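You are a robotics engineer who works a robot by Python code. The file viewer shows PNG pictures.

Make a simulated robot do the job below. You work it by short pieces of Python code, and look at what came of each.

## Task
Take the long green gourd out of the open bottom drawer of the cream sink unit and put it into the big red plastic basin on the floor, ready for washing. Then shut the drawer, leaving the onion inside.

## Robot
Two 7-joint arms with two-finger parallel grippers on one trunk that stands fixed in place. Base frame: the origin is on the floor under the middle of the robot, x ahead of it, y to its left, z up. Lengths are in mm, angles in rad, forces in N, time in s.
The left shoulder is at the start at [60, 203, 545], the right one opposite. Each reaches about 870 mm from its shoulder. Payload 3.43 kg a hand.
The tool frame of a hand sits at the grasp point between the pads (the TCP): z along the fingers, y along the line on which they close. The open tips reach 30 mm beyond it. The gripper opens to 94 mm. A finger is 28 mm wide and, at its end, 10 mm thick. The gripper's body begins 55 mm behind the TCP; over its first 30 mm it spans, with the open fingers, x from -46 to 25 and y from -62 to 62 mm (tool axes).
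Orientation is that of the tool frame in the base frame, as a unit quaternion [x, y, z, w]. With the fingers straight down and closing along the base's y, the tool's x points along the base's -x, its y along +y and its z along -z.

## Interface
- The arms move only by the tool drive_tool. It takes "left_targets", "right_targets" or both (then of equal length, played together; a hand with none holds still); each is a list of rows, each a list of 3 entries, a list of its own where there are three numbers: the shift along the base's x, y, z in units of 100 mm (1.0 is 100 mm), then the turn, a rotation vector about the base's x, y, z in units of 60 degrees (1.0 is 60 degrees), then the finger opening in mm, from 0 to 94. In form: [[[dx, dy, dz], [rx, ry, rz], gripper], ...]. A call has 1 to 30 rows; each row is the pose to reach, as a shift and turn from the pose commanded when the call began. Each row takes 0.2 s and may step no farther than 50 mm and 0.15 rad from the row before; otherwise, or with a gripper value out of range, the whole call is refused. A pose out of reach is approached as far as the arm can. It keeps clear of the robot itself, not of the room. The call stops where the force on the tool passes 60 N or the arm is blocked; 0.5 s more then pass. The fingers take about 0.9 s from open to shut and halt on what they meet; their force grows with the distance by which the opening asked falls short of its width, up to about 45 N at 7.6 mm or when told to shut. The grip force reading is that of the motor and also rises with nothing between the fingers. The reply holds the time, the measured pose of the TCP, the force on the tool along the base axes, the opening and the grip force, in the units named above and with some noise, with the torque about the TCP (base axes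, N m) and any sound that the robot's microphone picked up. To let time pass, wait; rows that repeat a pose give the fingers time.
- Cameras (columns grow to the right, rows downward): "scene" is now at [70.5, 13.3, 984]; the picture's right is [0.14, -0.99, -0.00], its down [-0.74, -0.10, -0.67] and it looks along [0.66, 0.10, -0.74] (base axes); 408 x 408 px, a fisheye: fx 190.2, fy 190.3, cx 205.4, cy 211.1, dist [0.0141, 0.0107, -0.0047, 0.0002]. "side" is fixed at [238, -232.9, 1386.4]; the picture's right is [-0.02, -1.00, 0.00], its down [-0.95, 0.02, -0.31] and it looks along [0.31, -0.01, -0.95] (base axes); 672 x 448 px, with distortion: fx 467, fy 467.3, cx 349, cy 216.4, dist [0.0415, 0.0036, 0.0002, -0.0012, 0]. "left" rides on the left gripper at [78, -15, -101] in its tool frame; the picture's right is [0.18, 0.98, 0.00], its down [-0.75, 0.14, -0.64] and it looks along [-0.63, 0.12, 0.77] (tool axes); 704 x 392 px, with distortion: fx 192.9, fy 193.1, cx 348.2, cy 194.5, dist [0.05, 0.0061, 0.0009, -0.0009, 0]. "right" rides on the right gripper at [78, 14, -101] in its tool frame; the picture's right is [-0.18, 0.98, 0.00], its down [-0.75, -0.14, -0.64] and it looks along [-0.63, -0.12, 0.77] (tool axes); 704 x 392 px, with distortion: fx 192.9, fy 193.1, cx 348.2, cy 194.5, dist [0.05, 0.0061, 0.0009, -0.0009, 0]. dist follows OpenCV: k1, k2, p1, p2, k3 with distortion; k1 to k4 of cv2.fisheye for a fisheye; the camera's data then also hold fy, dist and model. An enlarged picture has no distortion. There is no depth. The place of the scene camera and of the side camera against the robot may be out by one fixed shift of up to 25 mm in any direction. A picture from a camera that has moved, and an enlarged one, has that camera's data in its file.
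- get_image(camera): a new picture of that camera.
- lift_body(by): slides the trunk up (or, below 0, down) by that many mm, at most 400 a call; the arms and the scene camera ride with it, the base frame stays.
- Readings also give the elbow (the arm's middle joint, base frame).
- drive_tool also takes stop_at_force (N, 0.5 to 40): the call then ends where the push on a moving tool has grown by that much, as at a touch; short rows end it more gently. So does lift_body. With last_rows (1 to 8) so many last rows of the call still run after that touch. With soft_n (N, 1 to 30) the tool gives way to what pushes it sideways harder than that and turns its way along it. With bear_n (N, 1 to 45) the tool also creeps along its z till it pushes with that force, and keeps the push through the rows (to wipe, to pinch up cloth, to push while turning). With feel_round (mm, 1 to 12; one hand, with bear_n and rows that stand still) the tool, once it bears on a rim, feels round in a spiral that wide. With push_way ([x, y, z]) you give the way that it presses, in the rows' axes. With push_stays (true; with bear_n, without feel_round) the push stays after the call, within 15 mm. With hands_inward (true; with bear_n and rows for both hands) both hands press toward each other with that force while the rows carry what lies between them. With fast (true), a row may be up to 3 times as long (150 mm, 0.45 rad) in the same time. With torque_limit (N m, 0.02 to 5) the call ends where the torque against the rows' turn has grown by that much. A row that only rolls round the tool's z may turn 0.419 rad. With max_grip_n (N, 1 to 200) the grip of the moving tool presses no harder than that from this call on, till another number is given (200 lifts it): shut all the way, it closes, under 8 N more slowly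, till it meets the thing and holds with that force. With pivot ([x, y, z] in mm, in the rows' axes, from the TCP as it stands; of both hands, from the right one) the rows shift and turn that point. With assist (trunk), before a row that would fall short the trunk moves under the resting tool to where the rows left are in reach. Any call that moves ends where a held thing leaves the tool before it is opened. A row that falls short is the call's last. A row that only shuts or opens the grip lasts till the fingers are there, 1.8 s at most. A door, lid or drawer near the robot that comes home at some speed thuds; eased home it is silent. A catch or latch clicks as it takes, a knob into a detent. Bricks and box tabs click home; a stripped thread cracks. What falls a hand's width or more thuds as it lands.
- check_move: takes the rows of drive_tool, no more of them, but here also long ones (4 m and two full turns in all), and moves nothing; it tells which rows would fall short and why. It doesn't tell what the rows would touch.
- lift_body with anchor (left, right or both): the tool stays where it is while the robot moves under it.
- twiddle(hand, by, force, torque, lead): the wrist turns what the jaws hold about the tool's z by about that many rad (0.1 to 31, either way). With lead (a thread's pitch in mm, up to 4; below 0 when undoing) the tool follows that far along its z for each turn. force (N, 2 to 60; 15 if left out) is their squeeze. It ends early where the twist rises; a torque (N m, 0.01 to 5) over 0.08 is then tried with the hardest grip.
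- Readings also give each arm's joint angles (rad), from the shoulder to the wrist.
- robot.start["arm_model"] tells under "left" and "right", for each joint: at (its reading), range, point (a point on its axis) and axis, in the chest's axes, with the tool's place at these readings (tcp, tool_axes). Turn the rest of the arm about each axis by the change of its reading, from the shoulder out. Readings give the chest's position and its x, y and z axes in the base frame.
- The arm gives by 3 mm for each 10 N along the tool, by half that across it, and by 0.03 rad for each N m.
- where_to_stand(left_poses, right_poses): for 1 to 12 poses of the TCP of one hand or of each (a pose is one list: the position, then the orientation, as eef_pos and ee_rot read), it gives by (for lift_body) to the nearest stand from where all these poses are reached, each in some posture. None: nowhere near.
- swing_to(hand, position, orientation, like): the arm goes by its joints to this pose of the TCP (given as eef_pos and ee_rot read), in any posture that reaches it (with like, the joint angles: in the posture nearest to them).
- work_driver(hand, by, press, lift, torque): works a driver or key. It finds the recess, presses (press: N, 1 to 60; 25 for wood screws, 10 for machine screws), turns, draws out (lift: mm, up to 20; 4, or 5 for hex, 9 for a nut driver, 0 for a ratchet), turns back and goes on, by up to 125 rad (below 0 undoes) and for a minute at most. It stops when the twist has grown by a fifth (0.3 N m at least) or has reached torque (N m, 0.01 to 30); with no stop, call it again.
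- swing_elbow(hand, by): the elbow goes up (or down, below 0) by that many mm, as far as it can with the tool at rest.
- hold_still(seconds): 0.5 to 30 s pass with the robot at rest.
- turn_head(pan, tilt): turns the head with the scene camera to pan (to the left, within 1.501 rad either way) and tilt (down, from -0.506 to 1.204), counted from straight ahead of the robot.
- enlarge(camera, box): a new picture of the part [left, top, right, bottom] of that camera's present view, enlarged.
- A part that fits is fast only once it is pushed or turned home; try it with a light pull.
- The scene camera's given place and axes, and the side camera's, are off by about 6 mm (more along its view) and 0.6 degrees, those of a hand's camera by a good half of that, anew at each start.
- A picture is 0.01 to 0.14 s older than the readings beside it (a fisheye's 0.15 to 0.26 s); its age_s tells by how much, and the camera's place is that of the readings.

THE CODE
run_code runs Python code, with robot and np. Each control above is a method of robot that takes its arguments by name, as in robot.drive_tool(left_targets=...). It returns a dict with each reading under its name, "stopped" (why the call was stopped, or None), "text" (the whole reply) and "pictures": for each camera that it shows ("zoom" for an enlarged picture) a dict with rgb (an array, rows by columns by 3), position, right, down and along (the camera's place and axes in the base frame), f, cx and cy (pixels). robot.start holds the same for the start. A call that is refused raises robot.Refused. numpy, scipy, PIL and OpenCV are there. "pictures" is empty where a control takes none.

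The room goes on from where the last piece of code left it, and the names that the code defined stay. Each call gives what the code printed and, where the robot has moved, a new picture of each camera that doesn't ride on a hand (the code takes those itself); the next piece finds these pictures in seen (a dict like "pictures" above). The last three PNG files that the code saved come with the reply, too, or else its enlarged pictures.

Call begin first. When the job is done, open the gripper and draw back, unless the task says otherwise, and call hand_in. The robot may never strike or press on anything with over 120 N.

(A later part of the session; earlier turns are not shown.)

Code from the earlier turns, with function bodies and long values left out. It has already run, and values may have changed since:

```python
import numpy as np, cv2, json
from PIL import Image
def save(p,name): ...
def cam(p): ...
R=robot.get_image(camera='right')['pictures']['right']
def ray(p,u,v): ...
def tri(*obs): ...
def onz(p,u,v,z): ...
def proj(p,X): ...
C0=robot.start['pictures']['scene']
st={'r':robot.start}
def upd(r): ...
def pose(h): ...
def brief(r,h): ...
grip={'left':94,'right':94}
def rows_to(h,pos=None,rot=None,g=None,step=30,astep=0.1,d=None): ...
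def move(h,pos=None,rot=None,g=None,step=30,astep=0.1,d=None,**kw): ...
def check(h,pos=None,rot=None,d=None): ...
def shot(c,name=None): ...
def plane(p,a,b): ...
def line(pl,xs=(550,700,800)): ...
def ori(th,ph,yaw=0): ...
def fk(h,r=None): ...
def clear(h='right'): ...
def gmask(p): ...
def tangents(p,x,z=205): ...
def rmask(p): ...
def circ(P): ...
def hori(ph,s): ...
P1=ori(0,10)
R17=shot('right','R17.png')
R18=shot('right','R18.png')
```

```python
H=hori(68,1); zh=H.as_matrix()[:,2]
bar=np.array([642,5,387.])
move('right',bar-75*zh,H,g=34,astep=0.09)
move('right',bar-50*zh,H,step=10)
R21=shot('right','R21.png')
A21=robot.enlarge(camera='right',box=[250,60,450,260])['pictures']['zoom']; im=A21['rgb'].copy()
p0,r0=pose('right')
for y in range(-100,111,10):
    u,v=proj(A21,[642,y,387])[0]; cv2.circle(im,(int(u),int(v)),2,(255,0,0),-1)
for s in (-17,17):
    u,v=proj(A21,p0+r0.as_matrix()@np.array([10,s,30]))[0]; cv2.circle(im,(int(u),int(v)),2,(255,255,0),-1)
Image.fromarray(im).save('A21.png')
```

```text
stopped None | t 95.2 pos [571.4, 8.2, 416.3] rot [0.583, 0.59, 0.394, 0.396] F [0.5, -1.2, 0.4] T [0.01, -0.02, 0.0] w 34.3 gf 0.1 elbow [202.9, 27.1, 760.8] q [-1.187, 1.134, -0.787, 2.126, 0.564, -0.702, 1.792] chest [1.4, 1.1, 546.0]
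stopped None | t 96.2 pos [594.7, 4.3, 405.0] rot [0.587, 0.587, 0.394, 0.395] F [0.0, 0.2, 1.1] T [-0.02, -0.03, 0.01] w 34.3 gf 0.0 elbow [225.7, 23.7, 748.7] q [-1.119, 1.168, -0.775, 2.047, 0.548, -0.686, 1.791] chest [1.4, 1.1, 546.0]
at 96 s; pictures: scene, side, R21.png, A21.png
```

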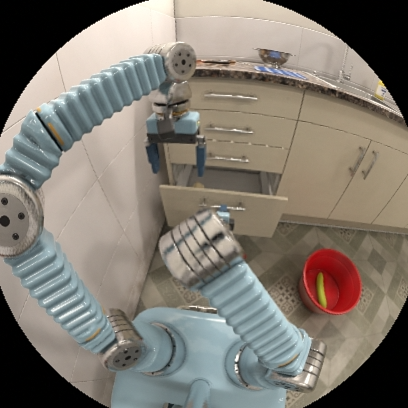

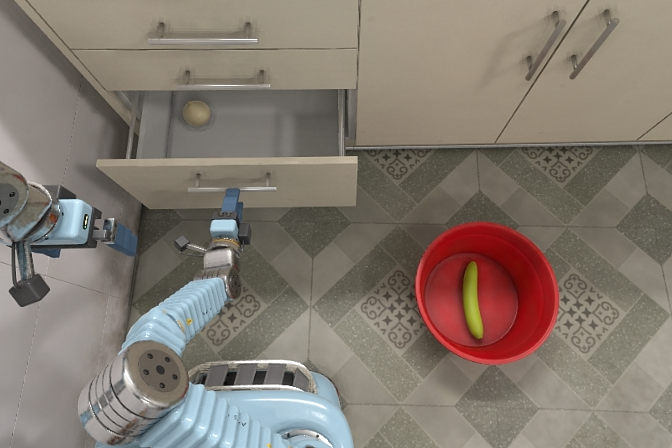

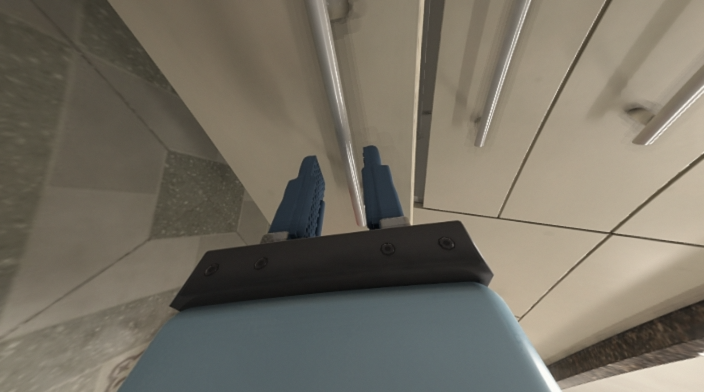

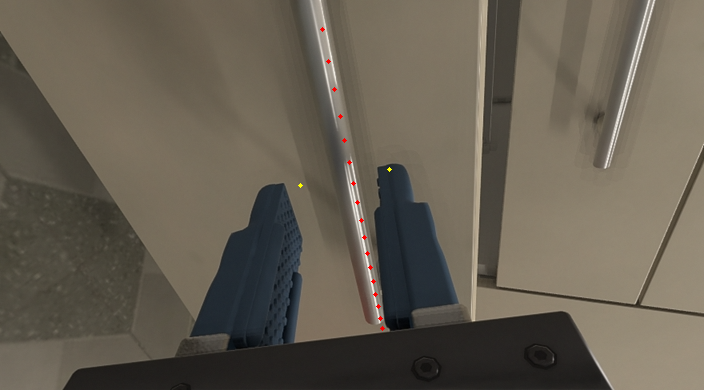

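```python
bar=np.array([642,5,389.5])
move('right',bar-14*zh,H,step=4,stop_at_force=4)
R22=shot('right','R22.png')
r=upd(robot.drive_tool(right_targets=[[[0,0,0],[0,0,0],0]]*3,max_grip_n=20)); grip['right']=0; brief(r,'right')
r=upd(robot.hold_still(seconds=0.8)); brief(r,'right')
R23=shot('right','R23.png')
```

```text
stopped None | t 98.4 pos [630.5, 3.5, 395.4] rot [0.588, 0.584, 0.398, 0.394] F [-0.7, -0.3, -0.2] T [0.01, 0.02, -0.05] w 34.3 gf 0.0 elbow [248.2, 15.9, 731.0] q [-1.035, 1.21, -0.763, 1.927, 0.529, -0.66, 1.78] chest [1.5, 1.1, 546.0]
stopped None | t 100.3 pos [630.5, 3.5, 395.0] rot [0.587, 0.585, 0.396, 0.396] F [-1.7, -0.9, 0.1] T [-0.26, 0.07, 0.15] w 11.8 gf 17.3 elbow [250.6, 20.3, 729.0] q [-1.037, 1.213, -0.764, 1.925, 0.532, -0.658, 1.773] chest [1.5, 1.1, 546.0]
stopped None | t 101.2 pos [630.6, 3.6, 395.0] rot [0.587, 0.585, 0.396, 0.396] F [-1.0, -1.6, 0.8] T [-0.13, 0.03, -0.02] w 11.8 gf 16.7 elbow [250.6, 20.3, 729.0] q [-1.037, 1.213, -0.764, 1.925, 0.534, -0.656, 1.773] chest [1.5, 1.1, 546.0]
at 101 s; pictures: scene, side, R22.png, R23.png
```

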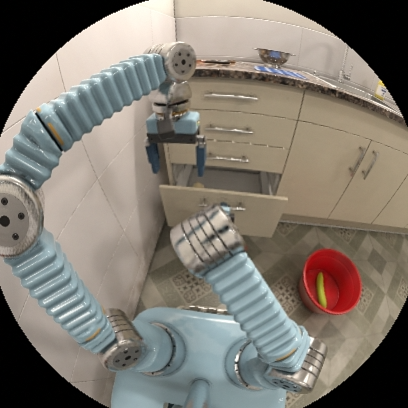

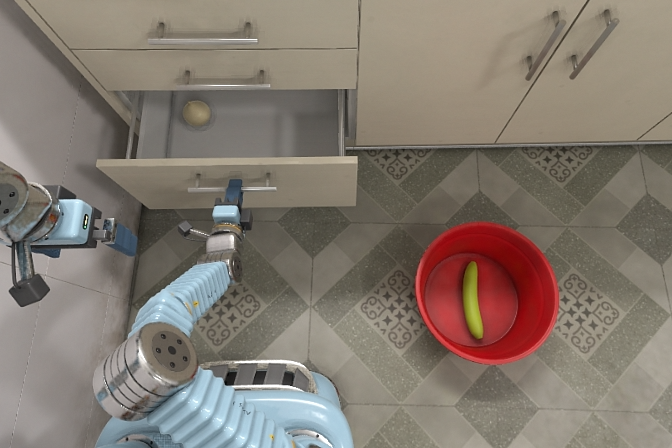

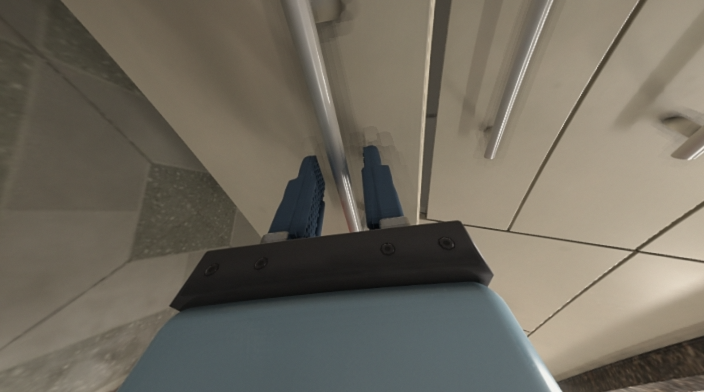

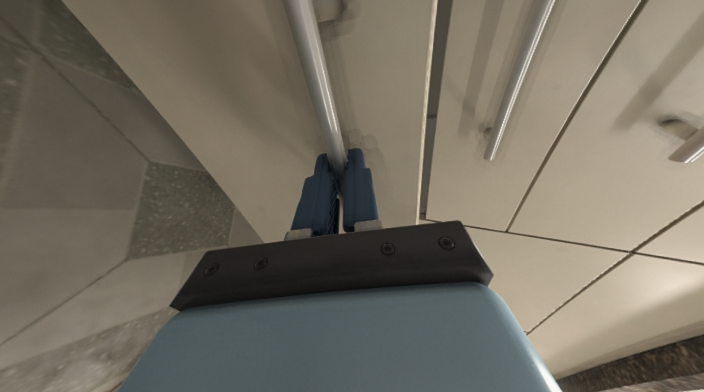

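```python
print('upper handle R end',tri((R,509,298),(R21,480,146),(R23,489,159)))
check('right',d=[210,0,0])
move('right',d=[80,0,0],step=4,stop_at_force=18)
if not st['r']['stopped']: move('right',d=[75,0,0],step=4,stop_at_force=15)
R24=shot('right','R24.png')
```

```text
upper handle R end (array([828.2, -91.2, 511.2]), [1.3, 1.5, 1.7])
every row is in reach
stopped None | t 105.5 pos [707.1, 3.6, 395.3] rot [0.587, 0.585, 0.396, 0.396] F [-4.3, -1.1, -0.3] T [-0.01, 0.0, 0.04] w 11.8 gf 17.5 elbow [288.0, 4.8, 698.8] q [-0.901, 1.29, -0.792, 1.628, 0.517, -0.494, 1.731] chest [1.5, 1.1, 545.1]
stopped None | t 109.8 pos [783.4, 4.3, 395.2] rot [0.587, 0.585, 0.396, 0.396] F [-2.4, -1.7, -0.1] T [-0.01, 0.06, -0.02] w 11.8 gf 17.4 elbow [322.2, -8.0, 647.5] q [-0.764, 1.415, -0.852, 1.264, 0.581, -0.293, 1.676] chest [1.0, 1.1, 545.2]
at 110 s; pictures: scene, side, R24.png
```

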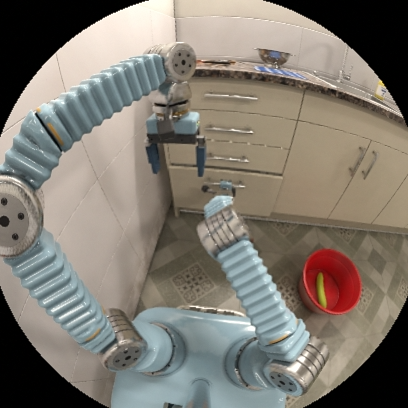

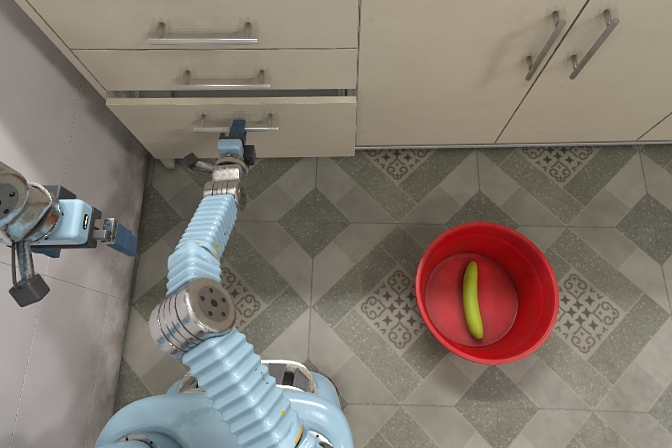

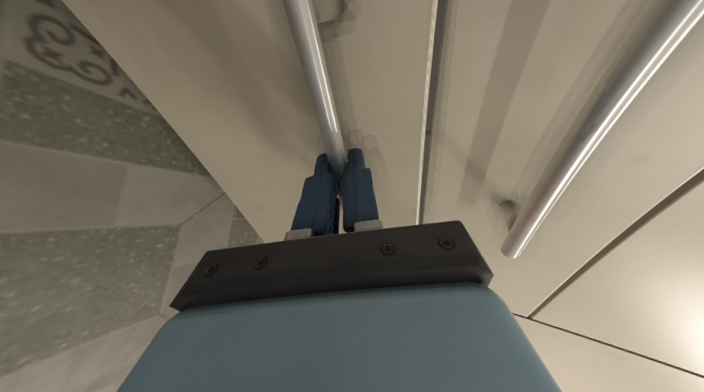

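```python
move('right',d=[50,0,0],step=2,stop_at_force=12)
R25=shot('right','R25.png')
Z5=robot.enlarge(camera='side',box=[250,40,400,170])['pictures']['zoom']; save(Z5,'Z5.png')
```

```text
stopped stopped in row 20 (right hand): the force on the tool changed by as much as was asked; the commanded pose now lies on the row's line, as far along as the tool got | t 114.2 pos [816.9, 5.1, 394.5] rot [0.587, 0.586, 0.395, 0.396] F [-3.1, -2.7, -0.2] T [-0.04, 0.0, 0.16] w 11.8 gf 17.2 elbow [341.3, -19.4, 615.8] q [-0.702, 1.506, -0.932, 1.051, 0.677, -0.166, 1.642] chest [1.1, 1.1, 545.2]
   >> heard: click
at 114 s; pictures: scene, side, R25.png, Z5.png
```

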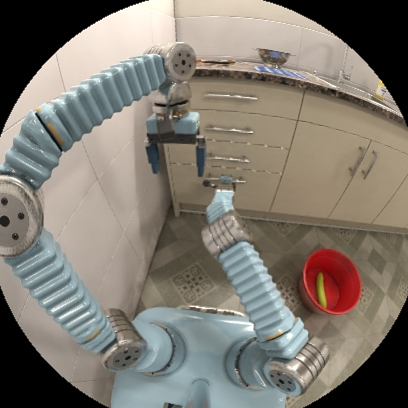

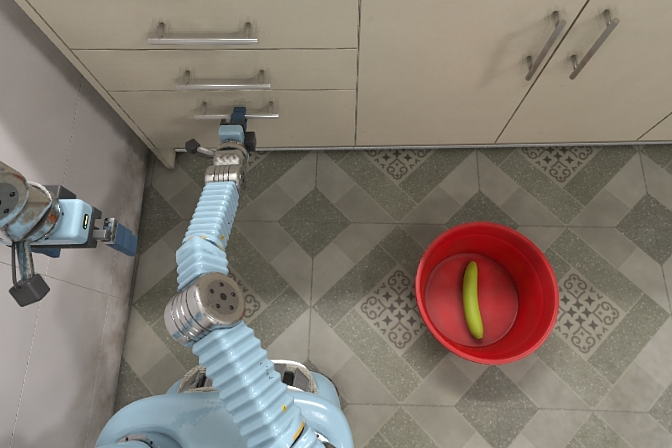

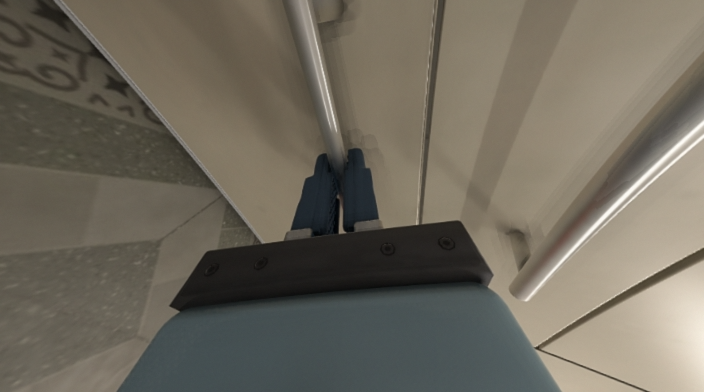

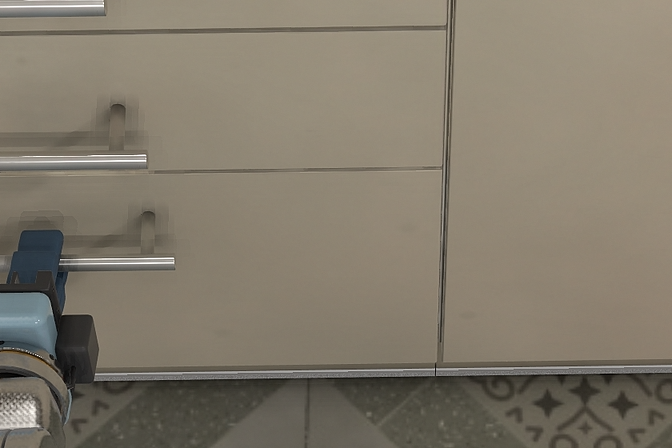

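```python
r=upd(robot.drive_tool(right_targets=[[[0,0,0],[0,0,0],g] for g in (18,26,32,32)])); grip['right']=32; brief(r,'right')
move('right',d=-50*zh,step=6,stop_at_force=6)
move('right',[640,-40,440],H,g=94,step=20)
r=upd(robot.hold_still(seconds=3)); brief(r,'right')
R26=shot('right','R26.png')
Z6=robot.enlarge(camera='side',box=[60,20,400,190])['pictures']['zoom']; save(Z6,'Z6.png')
Z7=robot.enlarge(camera='side',box=[390,205,590,380])['pictures']['zoom']; save(Z7,'Z7.png')
print('handles',tri((R26,1,1),(R25,1,1)) if False else '')
```

```text
stopped None | t 115.1 pos [817.2, 5.3, 394.8] rot [0.588, 0.584, 0.396, 0.396] F [0.4, 0.2, -0.2] T [-0.02, -0.02, 0.0] w 32.1 gf 0.0 elbow [341.4, -15.0, 615.9] q [-0.698, 1.504, -0.927, 1.051, 0.675, -0.169, 1.642] chest [1.2, 1.2, 545.2]
stopped None | t 117.5 pos [770.9, 4.8, 413.1] rot [0.587, 0.585, 0.397, 0.395] F [0.2, 1.1, 0.0] T [-0.04, 0.02, -0.02] w 32.1 gf 0.1 elbow [319.2, -11.6, 674.2] q [-0.792, 1.346, -0.824, 1.342, 0.574, -0.318, 1.644] chest [1.0, 1.2, 545.3]
stopped None | t 119.6 pos [640.0, -39.6, 439.8] rot [0.586, 0.586, 0.397, 0.395] F [-1.0, -1.1, -0.2] T [0.03, 0.01, 0.02] w 93.2 gf 0.0 elbow [257.8, -30.8, 773.0] q [-0.963, 1.026, -0.768, 1.984, 0.408, -0.646, 1.707] chest [1.7, 1.0, 544.9]
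stopped None | t 122.6 pos [641.4, -40.4, 440.8] rot [0.586, 0.586, 0.397, 0.395] F [-0.2, -0.1, 0.1] T [-0.02, -0.03, 0.02] w 93.2 gf 0.0 elbow [256.7, -32.6, 772.8] q [-0.962, 1.028, -0.768, 1.984, 0.408, -0.646, 1.707] chest [1.7, 1.0, 544.9]
handles
at 123 s; pictures: scene, side, R26.png, Z6.png, Z7.png
```

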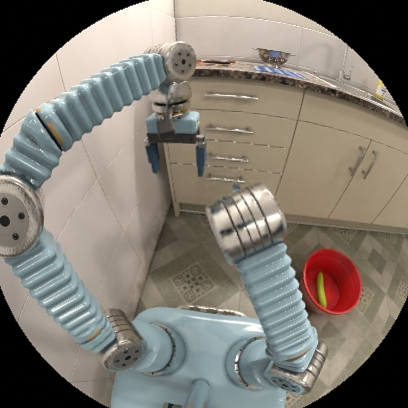

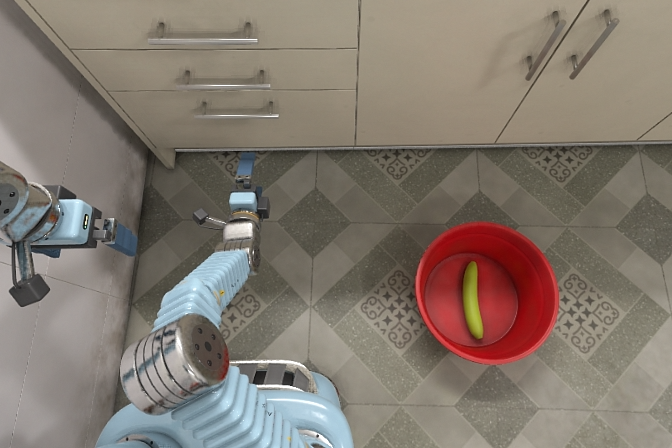

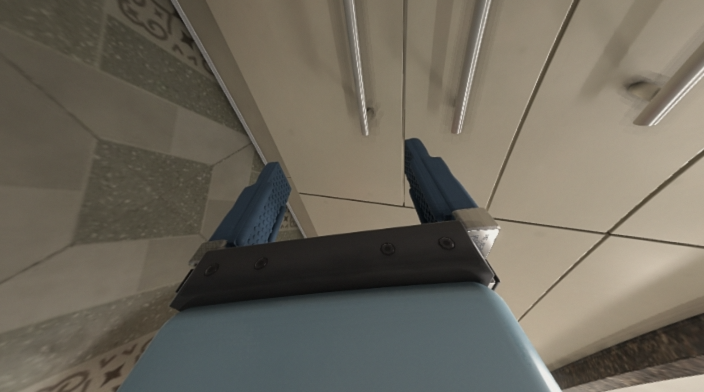

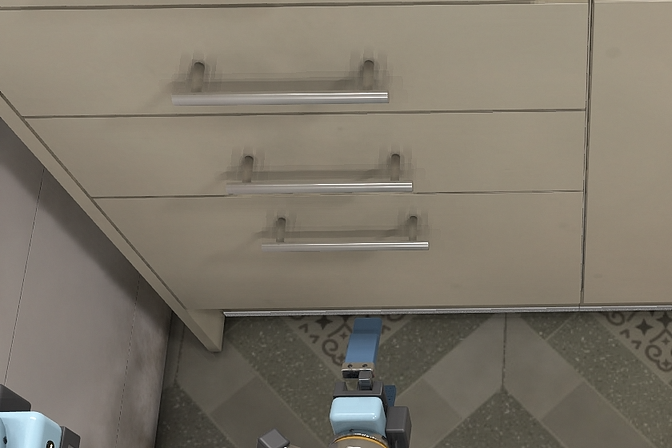

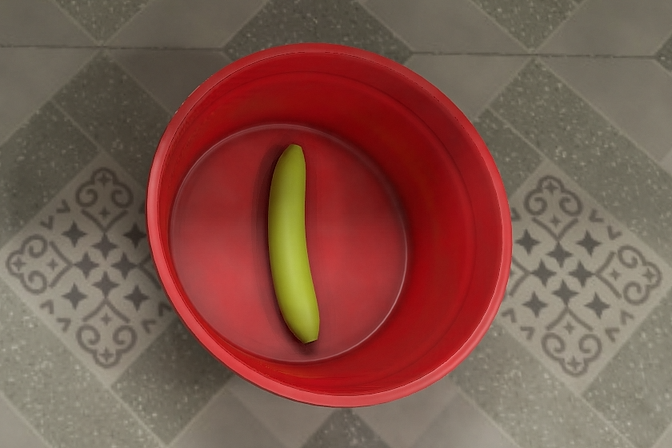

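```python
print(onz(C0,305,343,100))
r=upd(robot.turn_head(pan=-1.2,tilt=1.0))
save(shot('scene'),'C1.png')
r=upd(robot.turn_head(pan=0.0,tilt=0.7))
```

```text
[ 124.4 -434.7  100. ]
at 126 s; pictures: scene, side, C1.png
```

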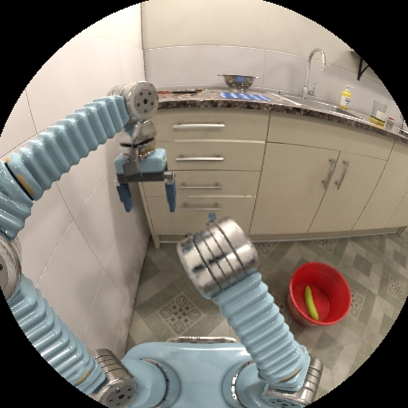

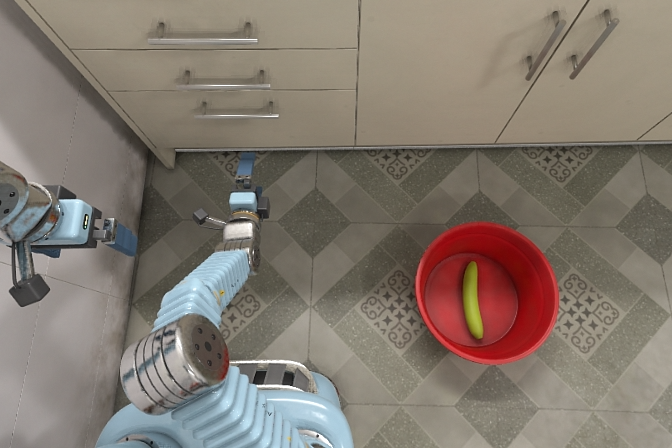

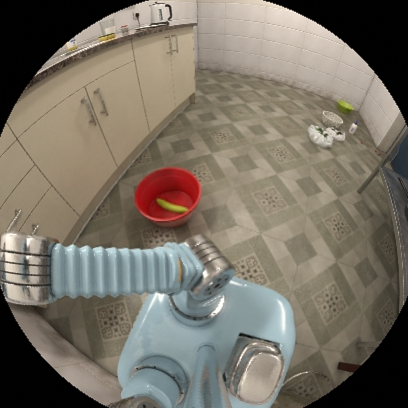

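Request:
hand_in()

```text
Handed in.
```

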